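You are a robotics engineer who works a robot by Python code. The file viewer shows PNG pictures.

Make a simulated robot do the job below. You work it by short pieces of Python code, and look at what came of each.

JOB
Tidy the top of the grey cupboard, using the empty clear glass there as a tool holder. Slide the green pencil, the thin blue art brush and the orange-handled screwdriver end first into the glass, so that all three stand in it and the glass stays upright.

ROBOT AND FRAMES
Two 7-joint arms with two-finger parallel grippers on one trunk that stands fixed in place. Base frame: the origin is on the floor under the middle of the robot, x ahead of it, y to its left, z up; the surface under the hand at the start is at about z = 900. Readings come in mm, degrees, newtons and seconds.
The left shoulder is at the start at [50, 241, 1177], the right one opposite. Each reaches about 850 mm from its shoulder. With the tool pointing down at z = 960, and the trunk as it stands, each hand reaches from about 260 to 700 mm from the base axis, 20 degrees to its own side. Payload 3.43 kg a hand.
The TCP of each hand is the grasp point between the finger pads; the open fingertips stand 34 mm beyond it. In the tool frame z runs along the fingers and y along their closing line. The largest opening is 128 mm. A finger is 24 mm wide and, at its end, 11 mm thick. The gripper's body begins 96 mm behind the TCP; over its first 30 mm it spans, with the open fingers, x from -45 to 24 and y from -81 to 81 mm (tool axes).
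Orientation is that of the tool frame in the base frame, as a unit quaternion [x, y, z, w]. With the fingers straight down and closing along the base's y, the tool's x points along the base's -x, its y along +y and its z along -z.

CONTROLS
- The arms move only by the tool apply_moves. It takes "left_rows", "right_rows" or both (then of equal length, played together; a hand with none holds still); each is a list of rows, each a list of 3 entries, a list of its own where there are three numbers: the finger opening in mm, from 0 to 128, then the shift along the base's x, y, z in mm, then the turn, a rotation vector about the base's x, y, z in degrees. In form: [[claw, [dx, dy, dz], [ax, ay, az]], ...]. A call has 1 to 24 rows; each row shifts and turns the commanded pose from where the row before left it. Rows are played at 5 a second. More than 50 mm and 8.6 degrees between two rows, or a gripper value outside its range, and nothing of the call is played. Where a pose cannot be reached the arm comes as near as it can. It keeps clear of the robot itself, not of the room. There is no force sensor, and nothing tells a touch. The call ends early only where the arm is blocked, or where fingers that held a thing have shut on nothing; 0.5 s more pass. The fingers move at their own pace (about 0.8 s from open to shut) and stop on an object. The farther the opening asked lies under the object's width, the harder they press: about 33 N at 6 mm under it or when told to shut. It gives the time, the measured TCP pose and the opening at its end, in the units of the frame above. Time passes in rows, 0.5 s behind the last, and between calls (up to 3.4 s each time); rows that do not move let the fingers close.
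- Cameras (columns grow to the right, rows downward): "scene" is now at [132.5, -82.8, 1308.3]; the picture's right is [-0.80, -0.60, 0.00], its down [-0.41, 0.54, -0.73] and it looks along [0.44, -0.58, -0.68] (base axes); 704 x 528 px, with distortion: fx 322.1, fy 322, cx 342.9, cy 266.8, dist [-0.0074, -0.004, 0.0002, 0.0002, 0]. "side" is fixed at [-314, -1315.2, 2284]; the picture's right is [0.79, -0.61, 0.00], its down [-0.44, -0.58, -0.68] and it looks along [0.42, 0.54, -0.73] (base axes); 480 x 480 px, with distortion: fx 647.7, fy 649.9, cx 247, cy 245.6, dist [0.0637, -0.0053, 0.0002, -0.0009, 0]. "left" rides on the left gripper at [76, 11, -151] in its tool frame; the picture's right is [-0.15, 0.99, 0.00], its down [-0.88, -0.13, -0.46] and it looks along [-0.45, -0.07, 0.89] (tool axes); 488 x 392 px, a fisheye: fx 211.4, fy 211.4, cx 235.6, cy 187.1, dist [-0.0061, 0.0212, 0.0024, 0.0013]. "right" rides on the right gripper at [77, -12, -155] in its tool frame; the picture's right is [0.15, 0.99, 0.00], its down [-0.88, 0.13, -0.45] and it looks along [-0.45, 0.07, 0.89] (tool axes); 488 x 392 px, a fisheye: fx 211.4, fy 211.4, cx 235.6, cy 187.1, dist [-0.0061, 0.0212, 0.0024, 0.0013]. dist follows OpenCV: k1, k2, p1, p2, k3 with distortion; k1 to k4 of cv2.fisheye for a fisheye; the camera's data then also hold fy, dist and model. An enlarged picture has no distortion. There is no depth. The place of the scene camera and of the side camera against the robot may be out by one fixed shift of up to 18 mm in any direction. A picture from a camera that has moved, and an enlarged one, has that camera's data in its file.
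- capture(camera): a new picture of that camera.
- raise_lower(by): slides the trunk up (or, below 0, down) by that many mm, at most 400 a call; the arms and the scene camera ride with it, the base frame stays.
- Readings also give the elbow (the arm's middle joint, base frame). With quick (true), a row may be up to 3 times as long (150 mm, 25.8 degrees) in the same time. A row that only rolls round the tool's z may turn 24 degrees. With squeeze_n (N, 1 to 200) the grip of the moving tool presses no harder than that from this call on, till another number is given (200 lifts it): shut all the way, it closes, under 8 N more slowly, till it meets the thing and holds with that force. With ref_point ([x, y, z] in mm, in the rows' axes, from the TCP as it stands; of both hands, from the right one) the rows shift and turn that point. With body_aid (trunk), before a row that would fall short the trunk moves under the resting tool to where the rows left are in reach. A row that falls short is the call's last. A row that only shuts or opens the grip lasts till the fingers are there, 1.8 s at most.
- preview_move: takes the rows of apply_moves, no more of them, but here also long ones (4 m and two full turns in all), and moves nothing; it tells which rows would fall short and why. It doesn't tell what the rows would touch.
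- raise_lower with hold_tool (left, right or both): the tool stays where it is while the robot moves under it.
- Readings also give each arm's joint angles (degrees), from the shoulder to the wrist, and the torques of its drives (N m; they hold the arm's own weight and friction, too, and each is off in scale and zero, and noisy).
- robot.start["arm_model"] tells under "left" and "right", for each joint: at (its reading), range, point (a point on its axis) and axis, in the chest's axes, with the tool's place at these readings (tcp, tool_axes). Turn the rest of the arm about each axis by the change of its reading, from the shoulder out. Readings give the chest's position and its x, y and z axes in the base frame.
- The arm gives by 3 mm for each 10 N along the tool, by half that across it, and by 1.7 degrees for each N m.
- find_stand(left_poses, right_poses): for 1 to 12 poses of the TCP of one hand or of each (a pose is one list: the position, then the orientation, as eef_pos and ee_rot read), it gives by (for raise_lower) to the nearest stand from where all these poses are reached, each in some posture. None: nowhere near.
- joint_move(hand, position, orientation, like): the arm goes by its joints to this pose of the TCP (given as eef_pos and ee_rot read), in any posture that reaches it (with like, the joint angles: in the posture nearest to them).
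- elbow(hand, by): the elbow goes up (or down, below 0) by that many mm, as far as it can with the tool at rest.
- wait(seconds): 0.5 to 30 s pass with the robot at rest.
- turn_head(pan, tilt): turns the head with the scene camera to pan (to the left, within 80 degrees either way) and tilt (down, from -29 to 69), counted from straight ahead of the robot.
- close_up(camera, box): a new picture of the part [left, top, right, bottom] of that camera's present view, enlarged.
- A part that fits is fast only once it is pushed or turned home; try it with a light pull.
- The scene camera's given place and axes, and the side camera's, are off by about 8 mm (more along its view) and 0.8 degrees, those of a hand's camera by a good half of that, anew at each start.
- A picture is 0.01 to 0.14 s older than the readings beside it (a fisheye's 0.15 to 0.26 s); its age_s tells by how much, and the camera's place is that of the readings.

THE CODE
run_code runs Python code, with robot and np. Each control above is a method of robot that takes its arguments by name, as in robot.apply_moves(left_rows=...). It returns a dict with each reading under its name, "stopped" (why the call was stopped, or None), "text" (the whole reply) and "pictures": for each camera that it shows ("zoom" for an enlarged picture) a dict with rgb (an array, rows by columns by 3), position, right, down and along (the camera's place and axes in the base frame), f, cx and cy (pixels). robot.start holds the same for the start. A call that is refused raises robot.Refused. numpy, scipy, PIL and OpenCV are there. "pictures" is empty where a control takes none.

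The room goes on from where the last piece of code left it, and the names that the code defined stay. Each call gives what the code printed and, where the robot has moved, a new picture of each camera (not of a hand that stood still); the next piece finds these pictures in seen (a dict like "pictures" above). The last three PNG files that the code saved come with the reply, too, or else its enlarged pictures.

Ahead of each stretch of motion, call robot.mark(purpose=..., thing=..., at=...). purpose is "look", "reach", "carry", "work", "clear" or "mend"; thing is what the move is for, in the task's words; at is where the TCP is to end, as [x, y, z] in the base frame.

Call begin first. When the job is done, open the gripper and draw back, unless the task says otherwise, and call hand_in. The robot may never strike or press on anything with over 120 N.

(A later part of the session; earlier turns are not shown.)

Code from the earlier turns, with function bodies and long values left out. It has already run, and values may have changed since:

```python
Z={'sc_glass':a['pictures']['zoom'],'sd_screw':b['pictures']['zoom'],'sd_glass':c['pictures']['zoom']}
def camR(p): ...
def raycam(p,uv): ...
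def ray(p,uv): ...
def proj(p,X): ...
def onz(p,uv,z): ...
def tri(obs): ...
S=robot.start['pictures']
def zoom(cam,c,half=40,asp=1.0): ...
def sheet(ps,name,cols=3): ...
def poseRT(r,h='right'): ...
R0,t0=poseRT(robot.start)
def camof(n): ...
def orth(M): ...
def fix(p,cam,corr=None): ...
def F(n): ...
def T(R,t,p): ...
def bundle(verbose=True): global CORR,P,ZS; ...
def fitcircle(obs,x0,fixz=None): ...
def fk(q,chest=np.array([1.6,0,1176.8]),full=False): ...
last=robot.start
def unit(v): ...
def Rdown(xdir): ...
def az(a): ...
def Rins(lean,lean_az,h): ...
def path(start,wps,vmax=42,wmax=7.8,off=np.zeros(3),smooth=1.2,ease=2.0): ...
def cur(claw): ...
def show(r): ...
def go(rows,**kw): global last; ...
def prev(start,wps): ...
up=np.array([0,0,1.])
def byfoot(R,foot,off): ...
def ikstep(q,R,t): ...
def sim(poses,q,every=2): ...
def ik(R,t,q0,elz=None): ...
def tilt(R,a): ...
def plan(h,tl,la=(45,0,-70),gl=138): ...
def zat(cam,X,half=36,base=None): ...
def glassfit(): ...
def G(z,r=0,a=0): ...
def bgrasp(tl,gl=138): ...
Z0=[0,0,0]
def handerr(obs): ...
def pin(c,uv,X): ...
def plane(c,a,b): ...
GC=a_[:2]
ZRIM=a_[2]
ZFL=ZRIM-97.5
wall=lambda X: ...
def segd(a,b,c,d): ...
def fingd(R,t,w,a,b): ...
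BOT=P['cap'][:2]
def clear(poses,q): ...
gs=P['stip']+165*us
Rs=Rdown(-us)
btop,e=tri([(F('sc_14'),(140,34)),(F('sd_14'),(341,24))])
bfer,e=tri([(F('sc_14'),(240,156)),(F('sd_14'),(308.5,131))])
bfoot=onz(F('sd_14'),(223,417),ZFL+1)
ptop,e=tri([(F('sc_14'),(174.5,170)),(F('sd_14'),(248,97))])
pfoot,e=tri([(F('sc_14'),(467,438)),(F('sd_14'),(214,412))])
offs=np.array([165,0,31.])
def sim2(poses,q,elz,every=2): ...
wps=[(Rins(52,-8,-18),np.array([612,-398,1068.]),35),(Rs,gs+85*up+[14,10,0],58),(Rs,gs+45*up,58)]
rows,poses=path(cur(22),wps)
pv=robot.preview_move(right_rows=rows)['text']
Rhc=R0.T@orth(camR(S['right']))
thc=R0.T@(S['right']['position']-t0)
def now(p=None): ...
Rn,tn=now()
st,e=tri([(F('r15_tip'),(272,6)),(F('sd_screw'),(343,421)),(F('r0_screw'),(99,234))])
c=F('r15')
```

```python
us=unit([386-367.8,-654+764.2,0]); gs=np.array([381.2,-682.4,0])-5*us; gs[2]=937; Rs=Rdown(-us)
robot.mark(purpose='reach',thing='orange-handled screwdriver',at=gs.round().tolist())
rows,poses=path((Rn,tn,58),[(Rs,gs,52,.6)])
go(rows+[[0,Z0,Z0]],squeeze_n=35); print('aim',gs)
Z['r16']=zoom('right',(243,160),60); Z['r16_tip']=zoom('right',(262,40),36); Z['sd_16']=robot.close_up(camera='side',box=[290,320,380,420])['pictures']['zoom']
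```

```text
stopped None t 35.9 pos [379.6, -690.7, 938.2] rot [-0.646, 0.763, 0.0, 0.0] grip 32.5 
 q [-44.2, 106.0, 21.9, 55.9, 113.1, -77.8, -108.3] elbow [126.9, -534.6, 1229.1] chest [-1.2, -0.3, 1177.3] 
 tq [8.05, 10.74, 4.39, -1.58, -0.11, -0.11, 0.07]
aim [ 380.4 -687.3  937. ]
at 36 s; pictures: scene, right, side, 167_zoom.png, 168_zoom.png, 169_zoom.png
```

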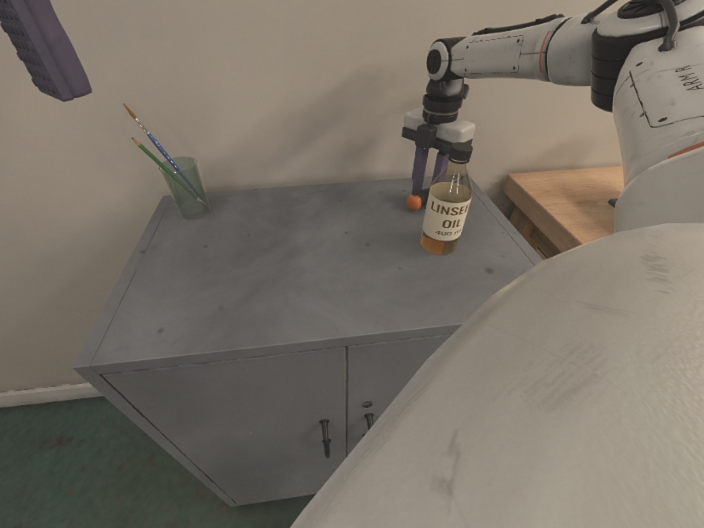

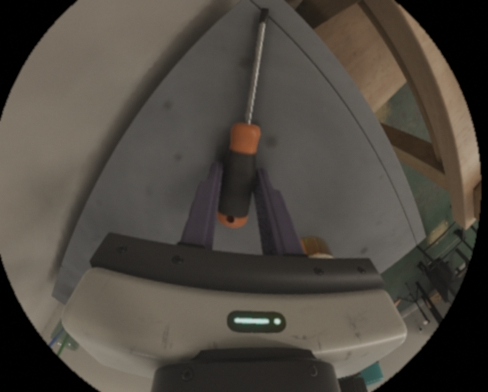

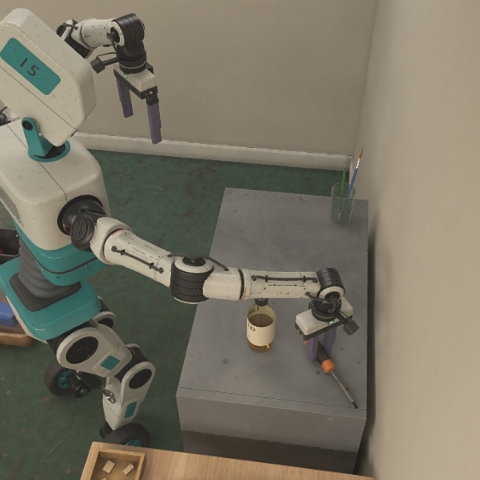

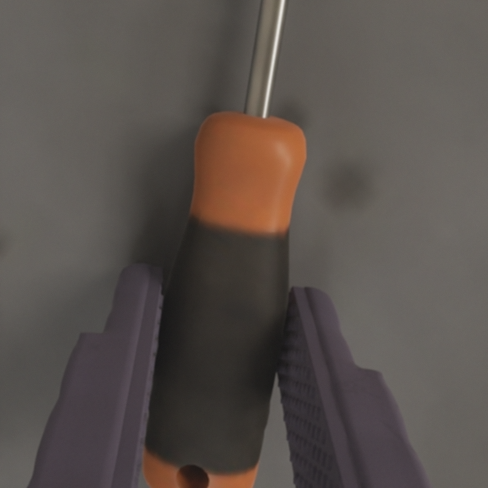

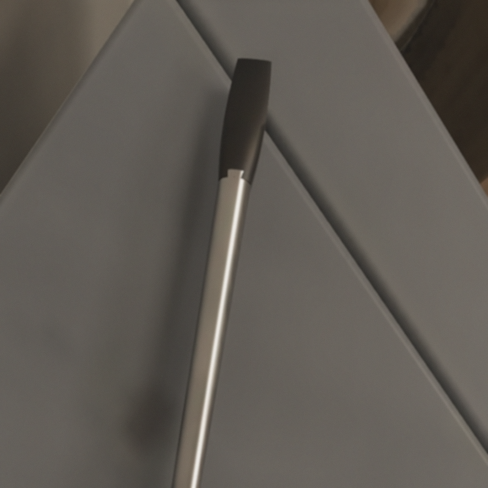

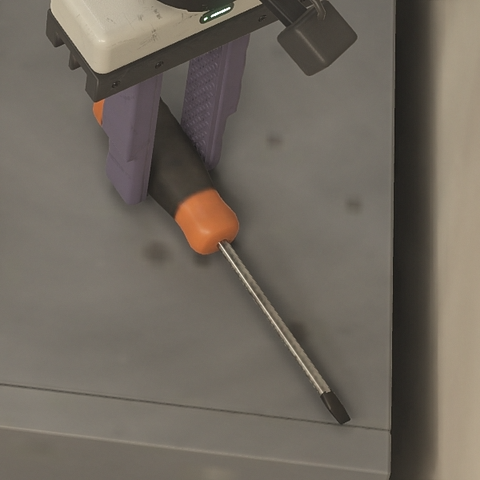

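```python
Rn,tn=now(); print(tn)
st,e=tri([(F('r16_tip'),(254,60)),(F('sd_16'),(344.5,421))]); offs=Rn.T@(st-tn); print(offs,e)
offg=np.array([0,0,tn[2]-915]); axs=unit(offg-offs); offe=offs+218*axs; offn=offs+112*axs
tls=np.degrees(np.arcsin(-axs[2])); print(tls)
def rimd(a,b):
    C=np.array([G(ZRIM,33,t) for t in range(0,360,3)]); A=np.linspace(a,b,100); return np.linalg.norm(A[:,None]-C[None],axis=2).min()
def chk(R,t):
    a,n,e=t+R@offs,t+R@offn,t+R@offe
    return np.array([segd(a,n,pfoot,ptop)-6.7,segd(a,n,bfoot,btop)-6,segd(n,e,pfoot,ptop)-20,segd(n,e,bfoot,btop)-20,rimd(a,n)-3,rimd(n+R@axs*6,e)-13,fingd(R,t,48,pfoot,ptop)-4,fingd(R,t,48,bfoot,btop)-4])
for la,lean,ft in [(-85,21,(-7,20)),(-75,21,(-10,18)),(-70,22,(-12,17)),(-60,22,(-15,14))]:
    Rd=tilt(Rins(lean,la,-12),tls); td=byfoot(Rd,G(ZFL+3)+[*ft,0],offs); print(la,chk(Rd,td))
Rd=tilt(Rins(22,-70,-12),tls); td=byfoot(Rd,G(ZFL+3)+[-12,17,0],offs)
Rt=tilt(Rins(15,-62,-14),tls); tt=byfoot(Rt,G(ZRIM+24)+[-8,2,0],offs)
Rm2=Rins(26,-35,-20); tm2=byfoot(Rm2,G(ZRIM+38)+[-75,0,0],offs)
wps=[(Rn,tn+65*up+[3,6,0],0),(Rins(56,-15,-22),np.array([600,-425,1140.]),0),(Rm2,tm2,0,.85),(Rt,tt,0,.7)]
rows,poses=path((Rn,tn,0),wps,vmax=46,wmax=8.3,ease=1.6)
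for p in poses:
    X=p[1]+p[0]@offs; print(p[1].round(),X.round(),'wall',round(20-wall(X)),'bottle',round(np.linalg.norm(np.linspace(X,p[1])[:,:2]-BOT,axis=1).min()-36))
print(len(rows),clear(poses,last['right_joint angles'])); prev((Rn,tn,0),wps+[(Rd,td,0),(Rd,td-70*Rd[:,2],0)])
sim2(poses,last['right_joint angles'],1290)
```

```text
[ 379.3 -691.   938.7]
[164.6  -0.9  33.5] [0.5 0.5]
3.4199511487477863
-85 [-2.2 11.  26.9 19.1 13.   6.4 46.2 36.2]
-75 [-2.6  9.8 26.2 16.5 12.5  6.1 43.6 29.9]
-70 [-2.7  9.1 26.7 15.8 10.7  4.5 43.9 27.1]
-60 [-2.7  8.2 25.8 13.3 10.1  4.2 41.1 20.8]
[ 379. -691.  939.] [ 353. -854.  905.] wall 42 bottle 114
[ 380. -690.  952.] [ 354. -852.  919.] wall 43 bottle 114
[ 385. -683.  985.] [ 355. -845.  950.] wall 47 bottle 111
[ 396. -669. 1009.] [ 355. -828.  971.] wall 60 bottle 109
[ 412. -650. 1022.] [ 354. -801.  979.] wall 79 bottle 110
[ 429. -629. 1033.] [ 354. -771.  983.] wall 100 bottle 115
[ 446. -609. 1044.] [ 357. -739.  986.] wall 121 bottle 115
[ 463. -588. 1054.] [ 361. -705.  990.] wall 142 bottle 106
[ 480. -568. 1065.] [ 367. -669.  993.] wall 163 bottle 89
[ 497. -547. 1076.] [ 376. -631.  996.] wall 183 bottle 70
[ 515. -527. 1087.] [ 387. -593.  999.] wall 203 bottle 65
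[ 532. -507. 1097.] [ 402. -554. 1002.] wall 220 bottle 78
[ 549. -486. 1108.] [ 419. -514. 1006.] wall 236 bottle 106
[ 566. -466. 1119.] [ 438. -475. 1010.] wall 250 bottle 142
[ 583. -445. 1130.] [ 461. -436. 1015.] wall 262 bottle 183
[ 603. -429. 1141.] [ 490. -407. 1019.] wall 262 bottle 224
[ 625. -418. 1155.] [ 526. -389. 1022.] wall 249 bottle 262
[ 649. -410. 1169.] [ 566. -381. 1026.] wall 227 bottle 300
[ 673. -403. 1184.] [ 608. -373. 1032.] wall 203 bottle 340
[ 696. -397. 1197.] [ 650. -366. 1039.] wall 178 bottle 379
[ 716. -392. 1204.] [ 687. -362. 1042.] wall 155 bottle 414
[ 733. -390. 1204.] [ 718. -360. 1039.] wall 134 bottle 442
[ 745. -390. 1200.] [ 743. -359. 1035.] wall 118 bottle 455
[ 749. -390. 1198.] [ 751. -358. 1033.] wall 112 bottle 459
23 [36.9 58.4 39.1 90.7]
every row is in reach
0 [ -41.  123.  -16.   56.  152.  -64. -121.] | 2 [ -31.  118.   -5.   57.  134.  -74. -112.] | 4 [-25. 115.   3.  62. 125. -78. -93.] | 6 [-21. 114.   9.  69. 121. -76. -69.] | 8 [-21. 113.  16.  77. 116. -72. -45.] | 10 [-25. 114.  26.  83. 109. -69. -19.] | 12 [-34. 116.  39.  86. 100. -69.   7.] | 14 [-45. 120.  55.  87.  90. -71.  32.] | 16 [-51. 125.  63.  86.  80. -70.  49.] | 18 [-55. 129.  65.  85.  67. -62.  62.] | 20 [-57. 133.  63.  83.  54. -53.  76.] | 22 [-57. 134.  54.  81.  39. -41.  94.] |
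at 36 s; pictures: scene, side
```

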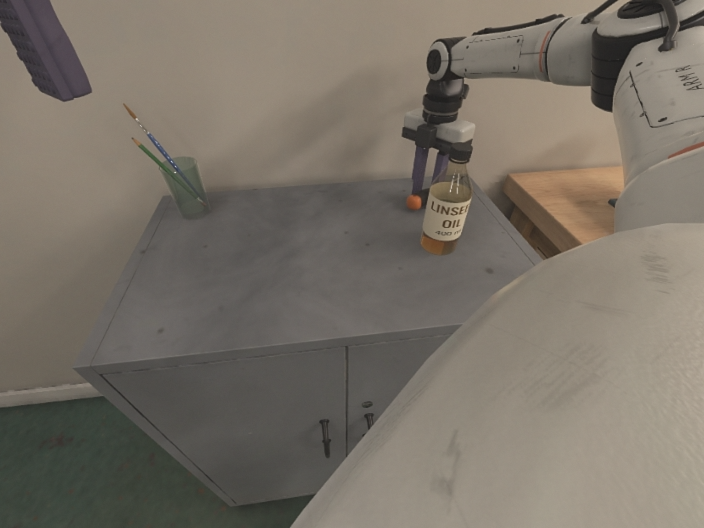

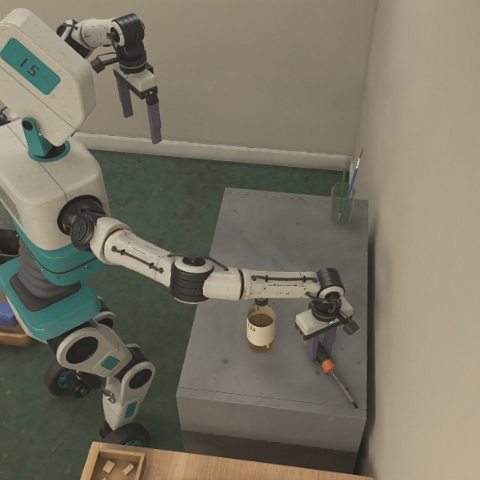

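```python
best=[]
for la in (-95,-85,-75,-65):
  for lean in (18,20,22):
    for fa in (115,125,135,145,155):
        Rd=tilt(Rins(lean,la,-12),tls); td=byfoot(Rd,G(ZFL+3,20.5,fa),offs); c=chk(Rd,td); best.append((round(min(c[0],c[5]),1),la,lean,fa,c.round(1).tolist()))
for b in sorted(best,reverse=True)[:8]: print(b)
tt=byfoot(Rt,G(ZRIM+24)+[-12,0,0],offs); wps[-1]=(Rt,tt,0,.7)
rows,poses=path((Rn,tn,0),wps,vmax=46,wmax=8.3,ease=1.9)
pv=robot.preview_move(right_rows=rows)['text']; print(len(rows),pv)
if 'every' in pv:
    robot.mark(purpose='carry',thing='orange-handled screwdriver',at=td.round().tolist())
    go(rows); print('aim',tt)
    Rn,tn=now(); print(tn)
    Z['r17']=zoom('right',(262,40),36); Z['sc_17']=zat('scene',G(ZRIM+15),56); Z['sd_17']=zat('side',G(ZRIM+10),40)
    for n in ['r17','sc_17','sd_17']: print(n,proj(F(n),[tn+Rn@offs,G(ZRIM)]).round().tolist())
```

```text
(np.float64(5.0), -95, 18, 155, [5.5, 15.8, 40.7, 36.6, -0.1, 5.0, 59.7, 56.1])
(np.float64(5.0), -95, 18, 145, [5.6, 16.6, 37.7, 33.9, 3.2, 5.0, 56.7, 53.9])
(np.float64(5.0), -95, 18, 135, [5.0, 16.8, 34.6, 31.1, 6.7, 5.7, 53.6, 51.4])
(np.float64(4.3), -95, 22, 155, [4.7, 14.5, 44.9, 39.1, 0.1, 4.3, 66.9, 59.5])
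(np.float64(4.3), -95, 20, 155, [5.1, 15.1, 42.8, 37.8, -2.1, 4.3, 63.3, 57.6])
(np.float64(4.2), -85, 18, 155, [4.2, 14.6, 37.6, 31.8, 3.2, 5.0, 54.5, 48.2])
(np.float64(4.0), -85, 18, 145, [4.0, 15.2, 34.5, 29.1, 6.7, 5.7, 51.4, 45.8])
(np.float64(3.8), -95, 18, 125, [3.8, 16.4, 31.5, 28.1, 10.1, 7.0, 50.5, 48.6])
23 every row is in reach
stopped None t 41.0 pos [746.9, -389.3, 1199.1] rot [0.166, 0.768, -0.007, 0.618] grip 32.5 
 q [-52.9, 136.8, 44.6, 81.1, 35.9, -36.2, 103.2] elbow [245.4, -444.5, 1303.3] chest [0.7, 0.1, 1176.6] 
 tq [15.15, 3.19, 6.31, -2.64, -0.85, -0.18, 0.09]
aim [ 745.3 -391.9 1198.3]
[ 747.9 -391.3 1199. ]
r17 [[252.0, 57.0], [250.0, -67.0]]
sc_17 [[356.0, 249.0], [367.0, 299.0]]
sd_17 [[227.0, 223.0], [238.0, 255.0]]
at 41 s; pictures: scene, right, side, 177_zoom.png, 179_zoom.png, 181_zoom.png
```

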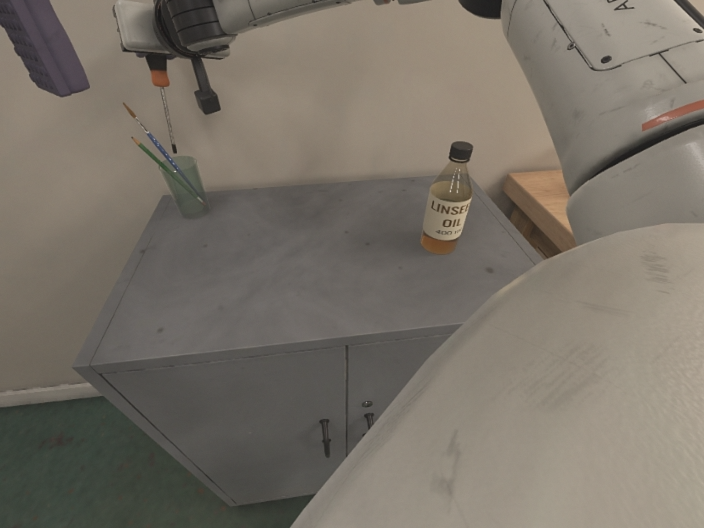

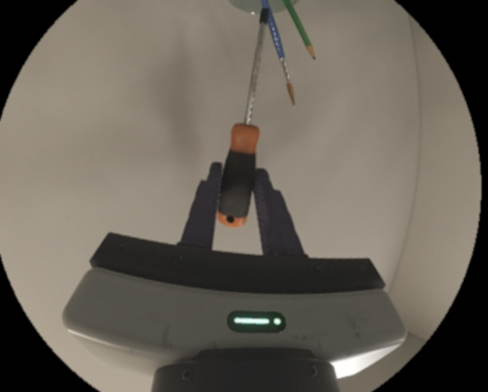

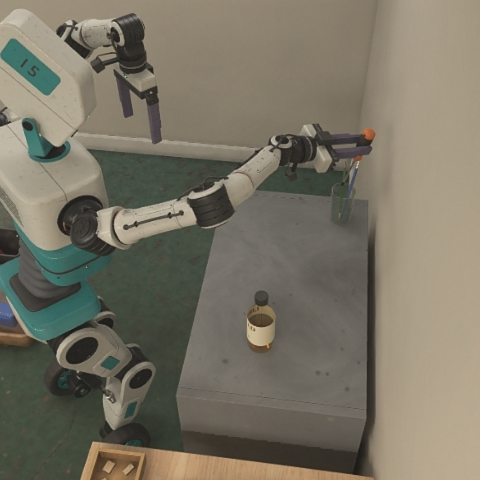

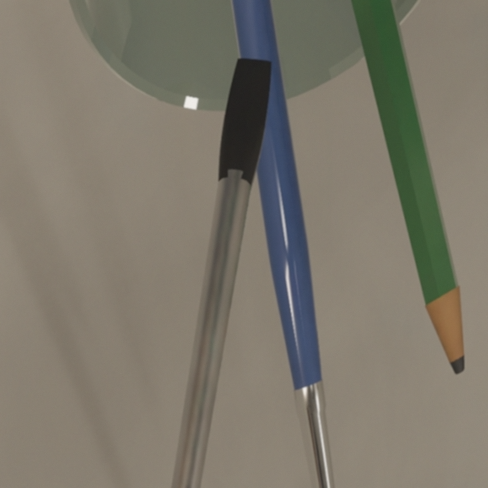

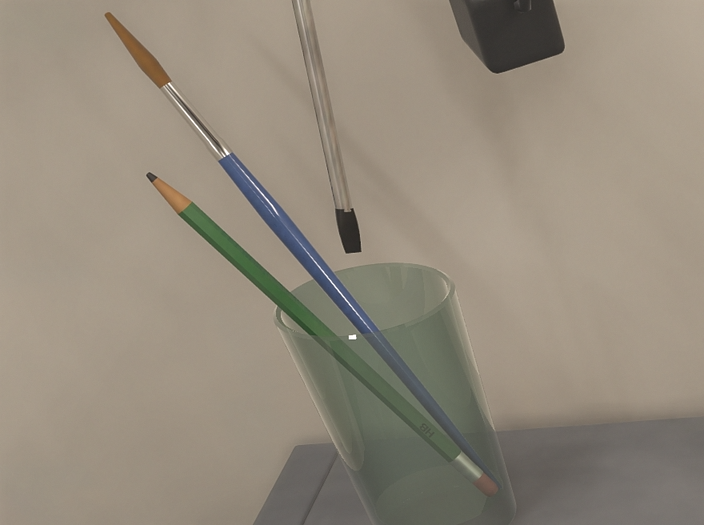

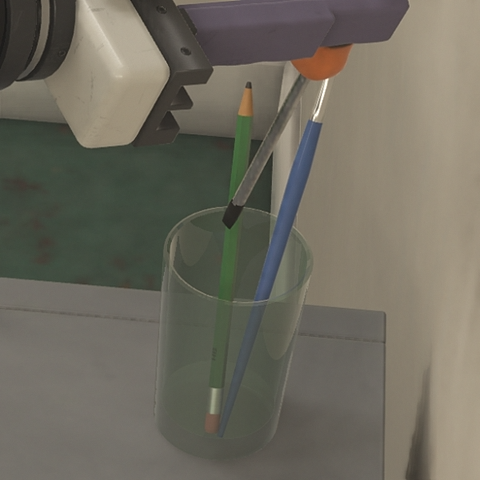

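```python
st,e=tri([(F('sc_17'),(353,252)),(F('sd_17'),(226,226)),(F('r17'),(254,60))]); print(st-G(ZRIM),e,tn+Rn@offs-G(ZRIM))
n1,d1=plane(F('sc_17'),(345,209),(304,2)); n2,d2=plane(F('sd_17'),(236,204),(305,78)); a3=unit(np.cross(n1,n2)); a3*=np.sign(a3[2]); print(Rn.T@a3*100,axs*100)
offs=Rn.T@(st-tn); axs=unit(Rn.T@a3+axs); offe=offs+218*axs; offn=offs+112*axs; tls=np.degrees(np.arcsin(-axs[2])); print(offs,tls)
for la,lean,fa in [(-90,20,122),(-90,21,125),(-90,22,122),(-85,20,128),(-92,22,118),(-95,22,115)]:
    Rd=tilt(Rins(lean,la,-13),tls); td=byfoot(Rd,G(ZFL+2.5,20.5,fa),offs)
    rows,poses=path((Rn,tn,0),[(Rd,td,0,.5)])
    print(la,lean,fa,np.min([chk(p[0],p[1]) for p in poses],0),robot.preview_move(right_rows=rows)['text'])
```

```text
[-8.9  1.6 23.6] [0.7 1.2 1.1] [-9.5  0.9 24.8]
[-99.9  -0.7  -5.4] [-99.8   0.5  -6. ]
[165.8  -0.2  34.2] 3.257132503990733
-90 20 122 [ 1.5 13.9 31.3 25.5  9.   4.5 51.8 45.3] every row is in reach
-90 21 125 [ 1.7 13.6 33.2 27.   6.5  2.9 54.5 46.8] every row is in reach
-90 22 122 [ 0.8 12.8 33.4 26.5  5.7  1.9 55.4 46.5] every row is in reach
-85 20 128 [ 1.4 13.4 31.4 24.8  8.7  4.4 50.9 42.7] every row is in reach
-92 22 118 [ 0.5 12.8 32.9 26.4  6.3  2.1 55.4 47.1] every row is in reach
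-95 22 115 [ 0.6 13.1 33.  27.   6.3  2.1 56.1 49. ] every row is in reach
at 41 s; pictures: scene, side
```

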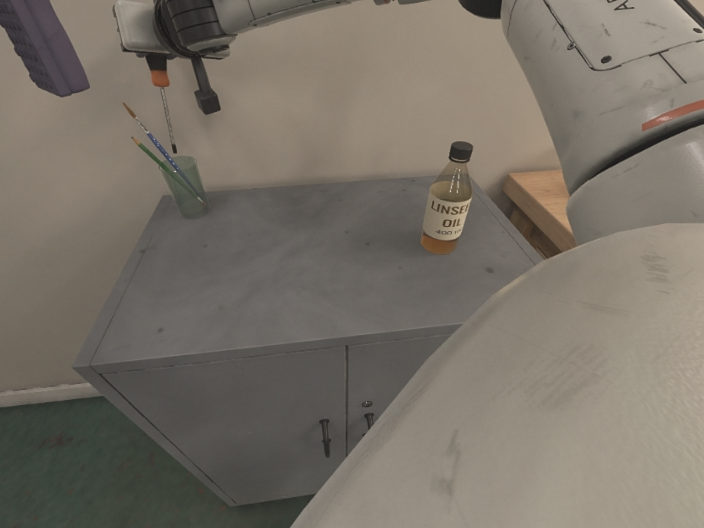

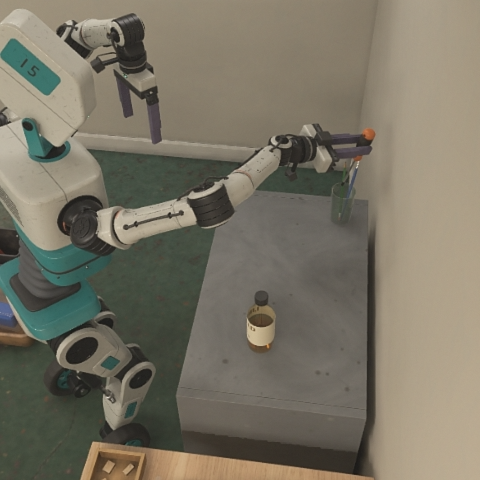

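```python
Rd=tilt(Rins(20,-89,-13),tls); td=byfoot(Rd,G(ZFL+2.5,20,121),offs)
rows,poses=path((Rn,tn,0),[(Rd,td,0,.5)],ease=2.5)
robot.mark(purpose='carry',thing='orange-handled screwdriver',at=td.round().tolist())
go(rows); print('aim',td)
Rn,tn=now(); print(tn,tn+Rn@offs-G(ZFL),chk(Rn,tn))
Z['r18']=zat('right',G(ZRIM-40),70); Z['sc_18']=zat('scene',G(ZRIM-25),44); Z['sd_18']=zat('side',G(ZRIM-10),40)
```

```text
stopped None t 43.2 pos [725.4, -393.7, 1075.0] rot [0.203, 0.729, 0.041, 0.652] grip 32.5 
 q [-66.1, 132.7, 40.7, 89.1, -1.0, -44.3, 143.4] elbow [257.3, -463.5, 1250.2] chest [0.7, 0.1, 1176.1] 
 tq [15.56, 3.69, 5.71, -1.82, -0.67, -0.85, 0.02]
aim [ 726.2 -394.7 1073.9]
[ 724.7 -393.7 1074. ] [-12.5  17.    2.2] [ 2.5 14.7 31.3 25.8  8.9  4.5 51.2 44.9]
at 43 s; pictures: scene, right, side, 193_zoom.png, 195_zoom.png, 197_zoom.png
```

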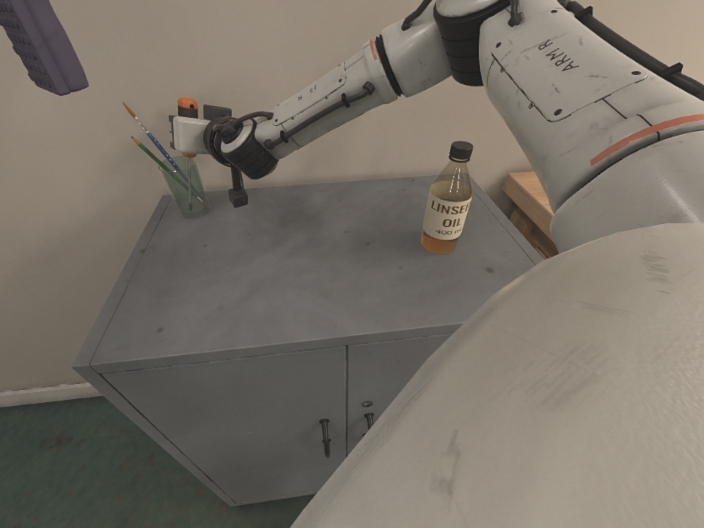

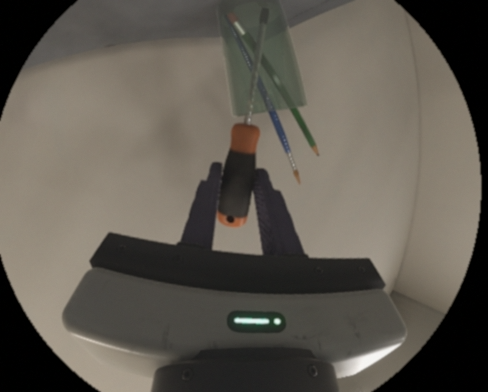

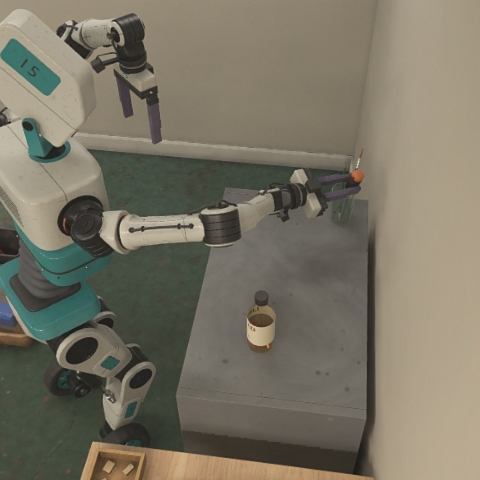

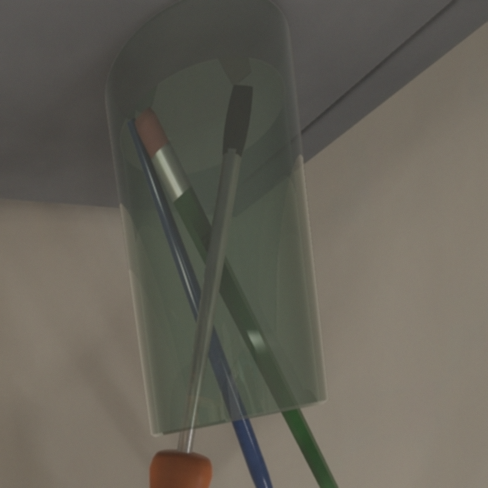

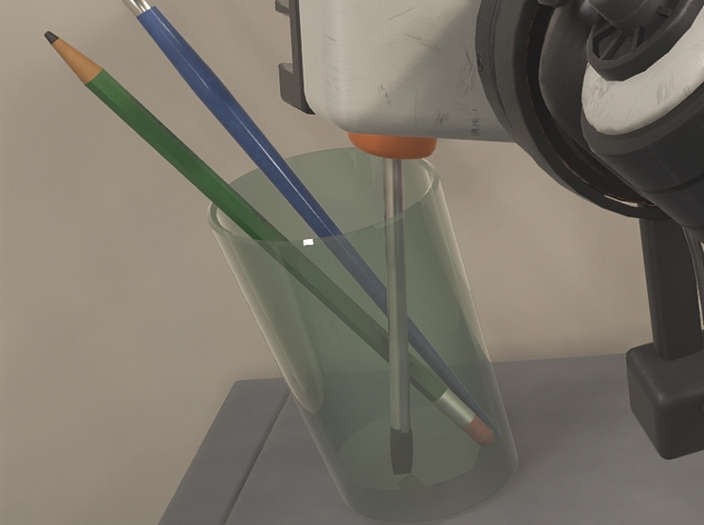

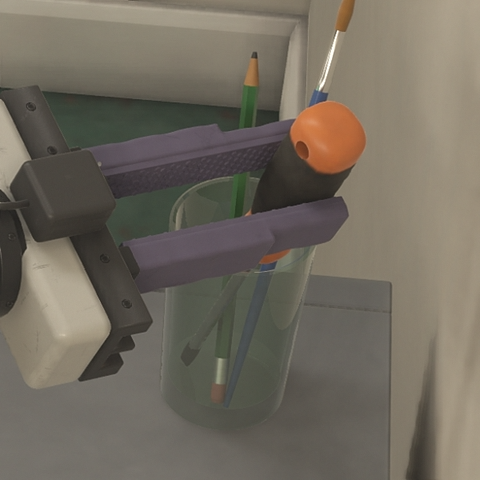

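```python
print(tri([(F('sc_18'),(402,473)),(F('sd_18'),(185,363)),(F('r18'),(243,86))])[0]-G(ZFL), fingd(Rn,tn,84,bfoot,btop),fingd(Rn,tn,84,pfoot,ptop))
robot.mark(purpose='clear',thing='orange-handled screwdriver',at=(tn-[0,0,2.5]).round().tolist())
rows=[[0,[0,0,-2.5],Z0]]+[[w,Z0,Z0] for w in (36,42,49,57,66,78)]
go(rows)
Z['r19']=zat('right',G(ZRIM+5),105); Z['sc_19']=zat('scene',G(ZRIM-25),44); Z['sd_19']=zat('side',G(ZRIM-10),40)
```

```text
[-11.6  15.7   1.8] 45.846817143689385 44.32715820089706
stopped None t 44.8 pos [725.3, -394.4, 1072.1] rot [0.202, 0.728, 0.042, 0.654] grip 77.3 
 q [-66.7, 132.6, 41.0, 89.0, -1.8, -44.5, 144.0] elbow [258.1, -460.2, 1250.7] chest [0.6, 0.1, 1176.1] 
 tq [14.31, 2.73, 5.6, -1.65, -0.66, -0.76, 0.12]
at 45 s; pictures: scene, right, side, 201_zoom.png, 203_zoom.png, 205_zoom.png
```

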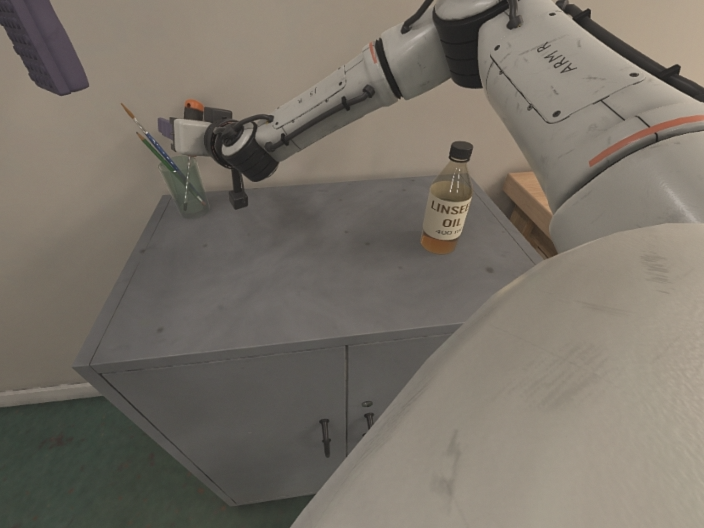

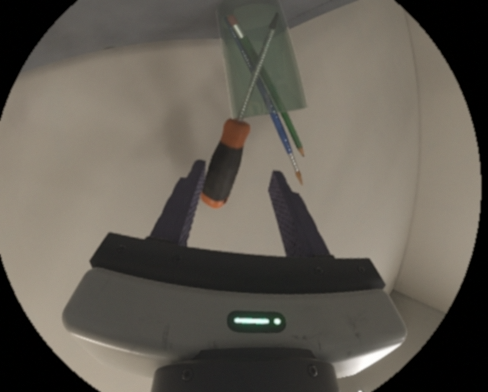

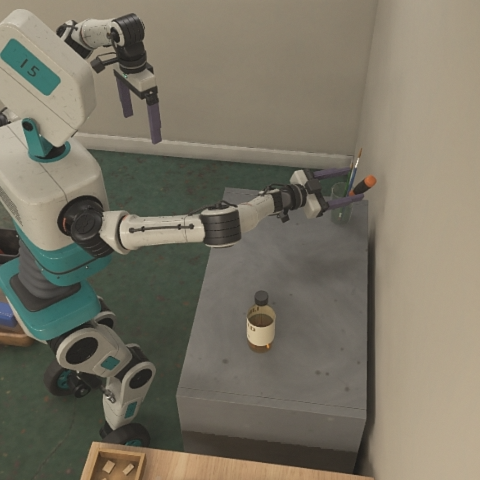

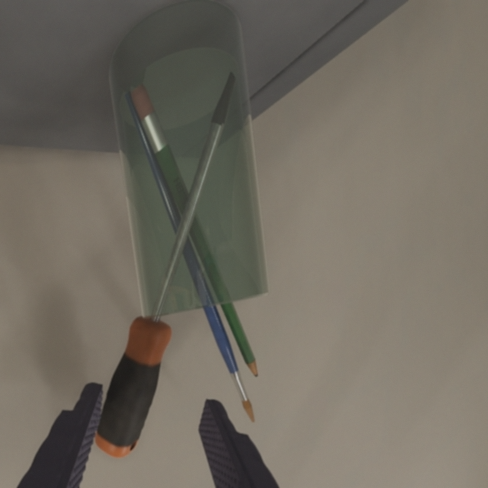

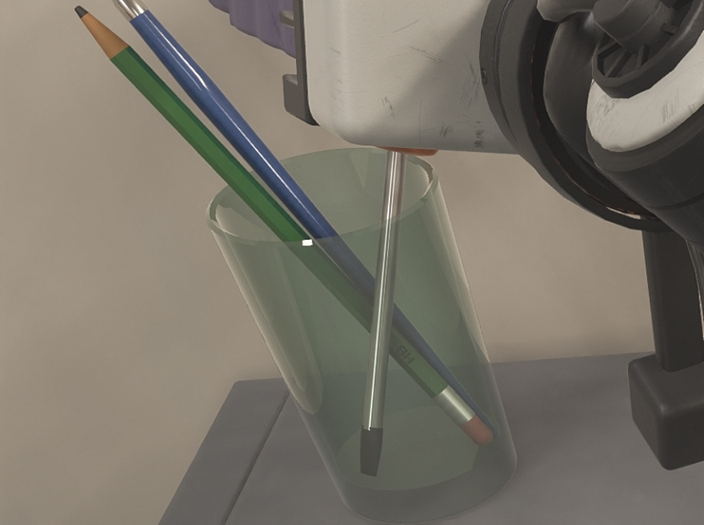

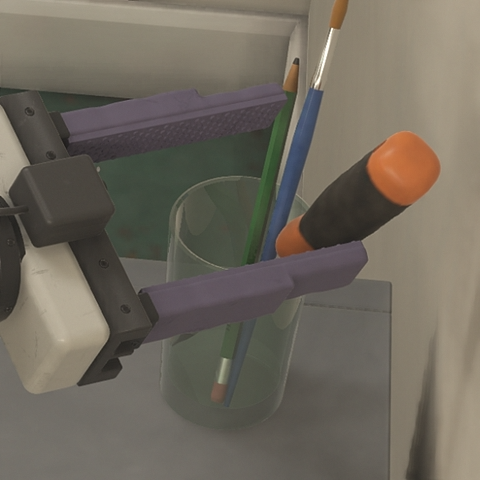

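```python
Rn,tn=now()
s0,e0=tri([(F('sc_19'),(369,474)),(F('r19'),(232,73))]); s1,e1=tri([(F('sd_19'),(414,163)),(F('r19'),(113,452))])
d=unit(s1-s0); print(s0-G(ZFL),s1-G(ZFL),e0,e1,np.linalg.norm(s1-s0),'lean',np.degrees(np.arccos(d[2])))
print('rim dist of axis',rimd(s0,s1),'finger to axis',fingd(Rn,tn+Rn[:,1]*-44.2,-11,s0,s1),'wall',20-wall(s1)-16)
print(Rn.T@(s0+170*d-tn))
Z['r20']=zoom('right',(212,170),40)
for w in (0,):
    endp=tn-115*Rn[:,2]+30*up
    rows,poses=path((Rn,tn,86),[(Rn,tn-45*Rn[:,2],92,.6),(tilt(Rn,6),endp,92)])
    print(robot.preview_move(right_rows=rows)['text'],clear(poses,last['right_joint angles']),endp)
```

```text
[-8.8 25.8  5.8] [ 12.8 -83.6 190.1] [0. 0.] [1.8 1.8] 215.39666118735838 lean 31.200203413318814
rim dist of axis 3.799692679624386 finger to axis 25.622503458631172 wall 20.374731130958295
[ -4.5 -16.7  48.5]
every row is in reach [206.8 109.8  53.7 253.1] [ 613.2 -370.4 1117.5]
at 45 s; pictures: scene, side, 208_zoom.png
```

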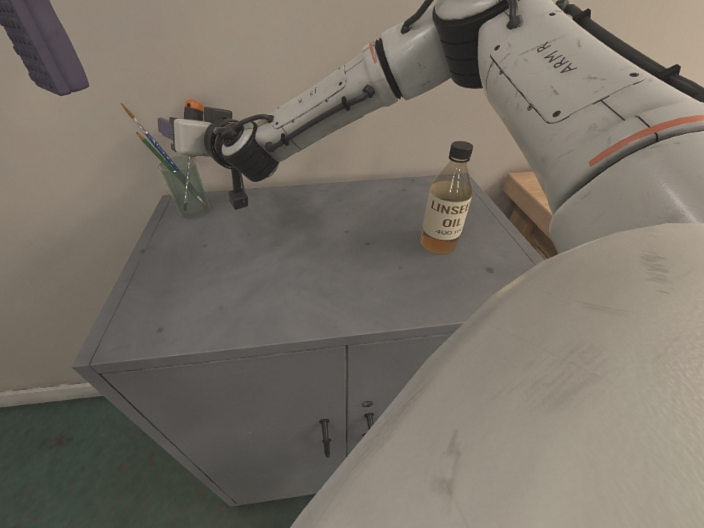

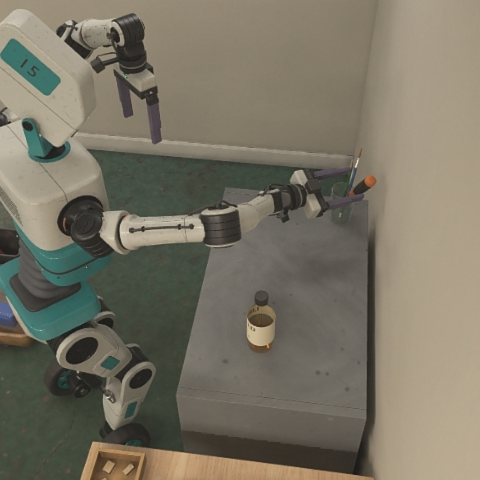

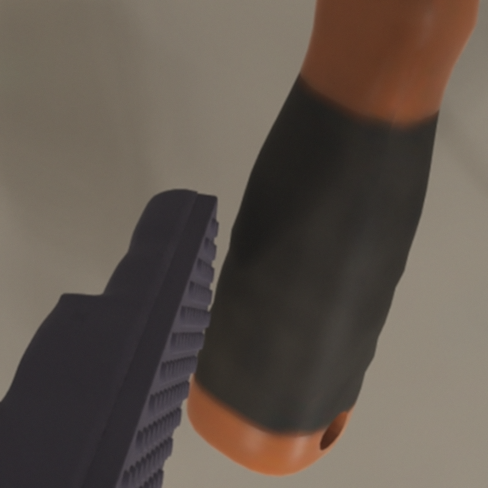

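```python
robot.mark(purpose='clear',thing='orange-handled screwdriver',at=endp.round().tolist())
rows,poses=path((Rn,tn,78),[(Rn,tn-45*Rn[:,2],90,.6),(tilt(Rn,6),endp,128)])
go(rows)
Z['r21']=zat('right',G(ZRIM-50),42); Z['sc_21']=zat('scene',G(ZRIM-25),44); Z['sd_21']=zat('side',G(ZRIM-5),42)
```

```text
stopped None t 47.0 pos [613.8, -372.5, 1118.4] rot [0.201, 0.759, 0.054, 0.616] grip 127.5 
 q [-40.3, 120.8, 28.2, 117.9, 11.8, -50.5, 130.4] elbow [171.4, -504.1, 1294.1] chest [-0.3, 0.6, 1175.5] 
 tq [10.85, 5.02, 5.74, -1.65, -0.78, -0.4, 0.0]
at 47 s; pictures: scene, right, side, 213_zoom.png, 215_zoom.png, 217_zoom.png
```

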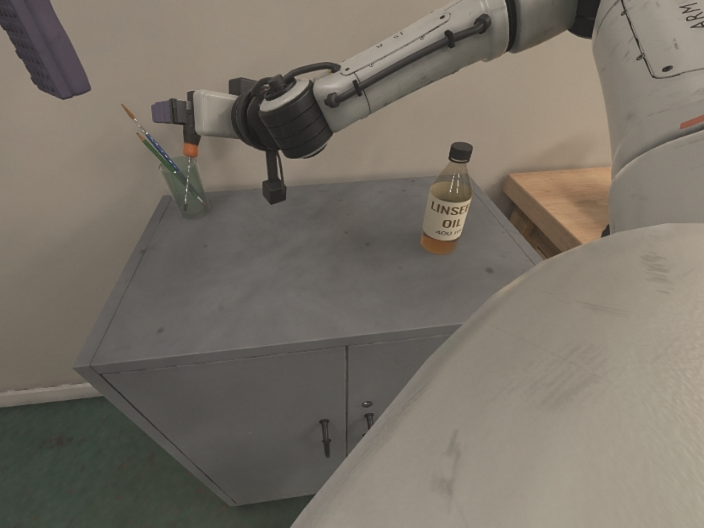

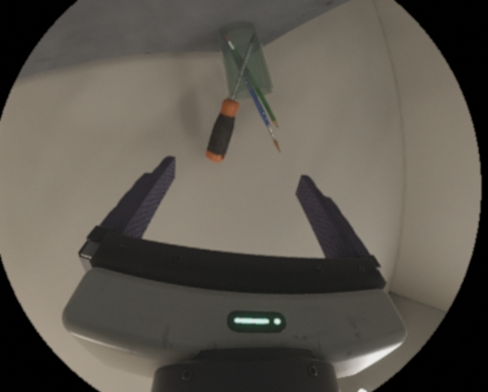

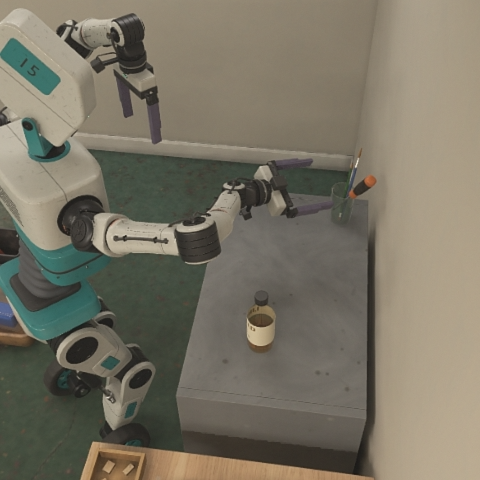

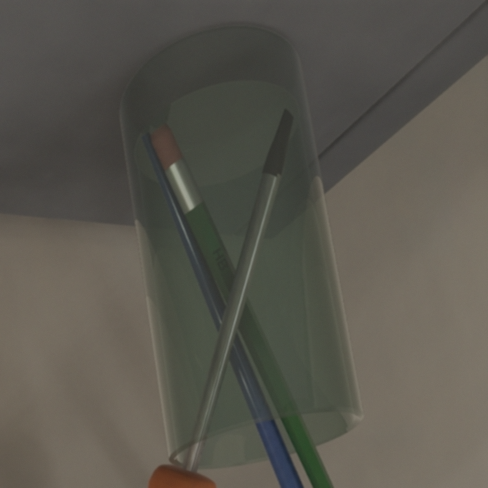

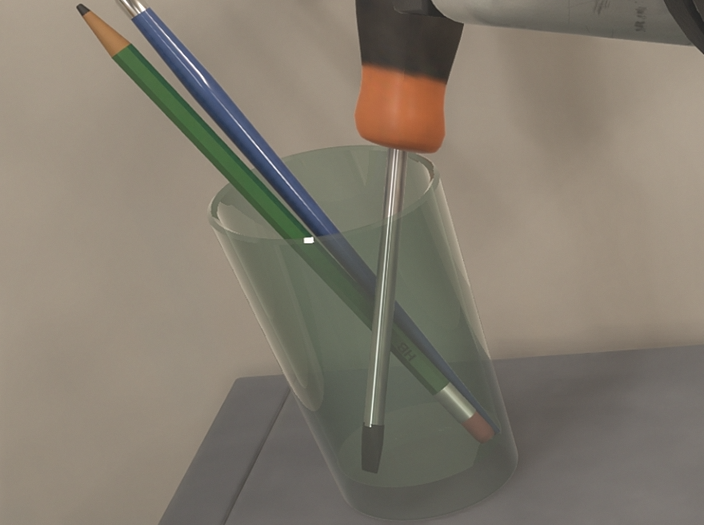

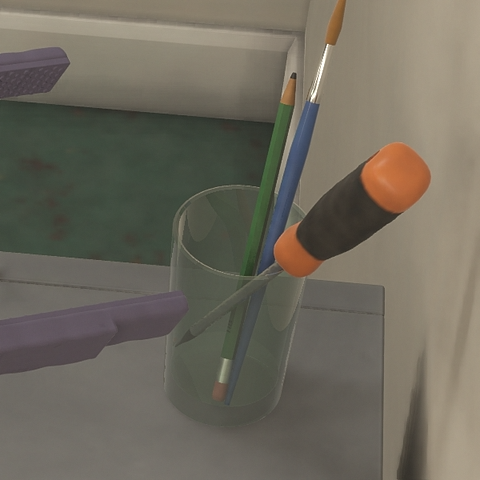

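```python
s0,e=tri([(F('sc_21'),(370,471)),(F('sd_21'),(177,345)),(F('r21'),(289,112))]); print('screwdriver tip',s0-G(ZFL),e)
print('pencil',tri([(F('sc_21'),(489,438)),(F('sd_21'),(218,397))])[0]-G(ZFL),'brush',tri([(F('sc_21'),(496,430)),(F('sd_21'),(228,403))])[0]-G(ZFL))
print('glass',fitcircle([(F('sc_21'),uv) for uv in [(208,215),(441,177),(360,145),(309,242)]]+[(F('sd_21'),uv) for uv in [(170,226),(240,184),(247,280),(190,261)]],[757,-361,1010,36])[0],GC,ZRIM)
print('bottle',proj(fix(seen['scene'],'scene'),P['cap']))
robot.wait(seconds=3)
Z['sc_22']=zat('scene',G(ZRIM-25),44); Z['sd_22']=zat('side',G(ZRIM-5),42); Z['sc_bot2']=zoom('scene',(452,198),62,4/3)
```

```text
screwdriver tip [-10.1  25.8   6.6] [0.5 1.5 1.4]
pencil [-18.4 -15.    2.5] brush [-15.9 -20.3   1.7]
glass [ 759.  -359.5 1009.6   36.2] [ 759.5 -360.3] 1009.3261421035396
bottle [[462.1 146.2]]
at 50 s; pictures: scene, side, 221_zoom.png, 223_zoom.png, 224_zoom.png
```

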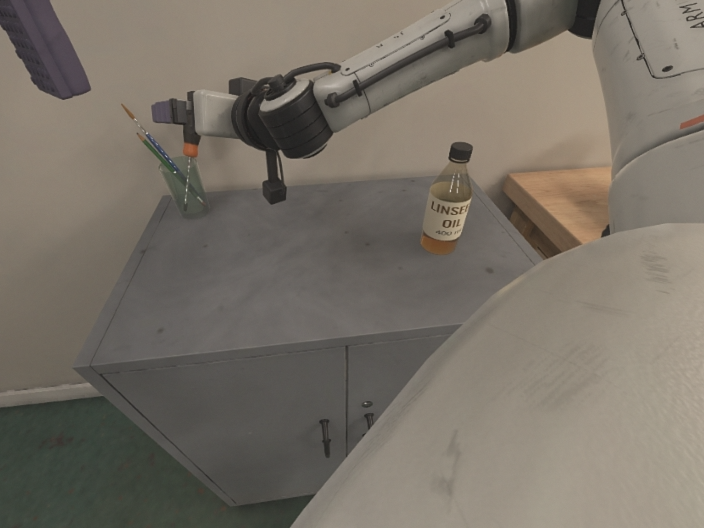

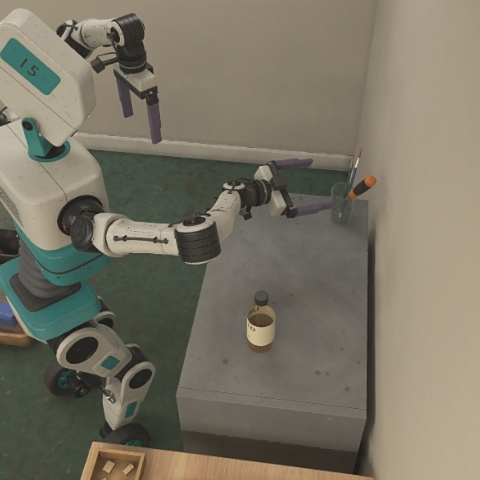

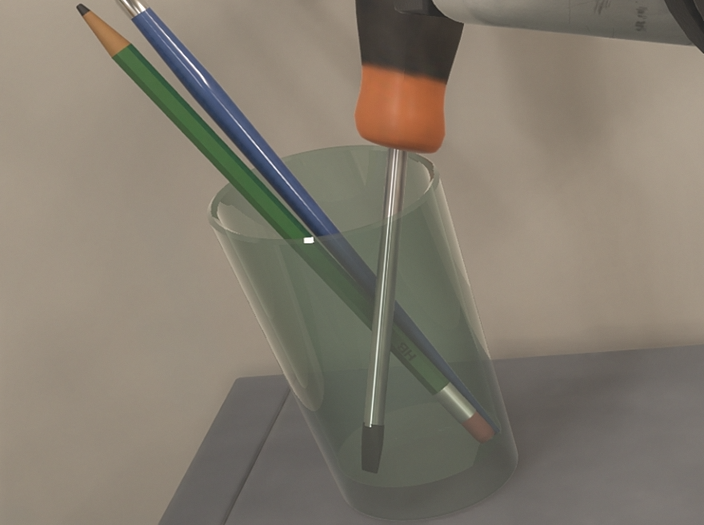

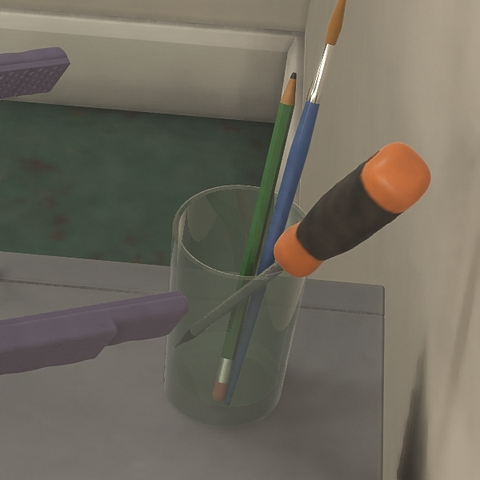

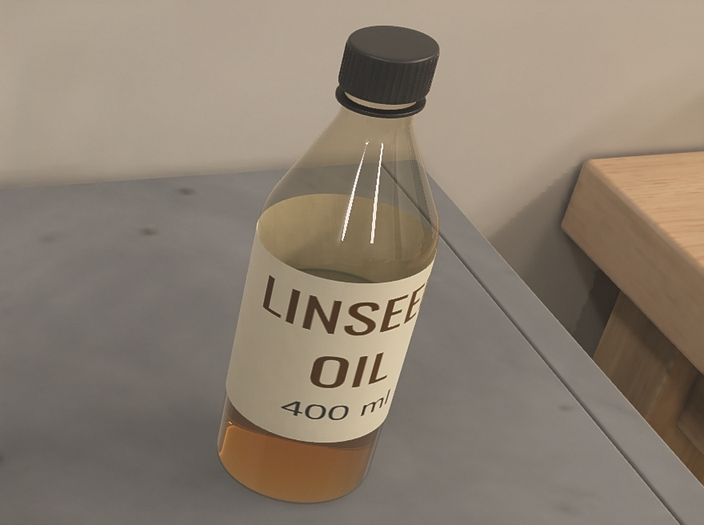

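Request:
hand_in()

```text
Handed in.
```

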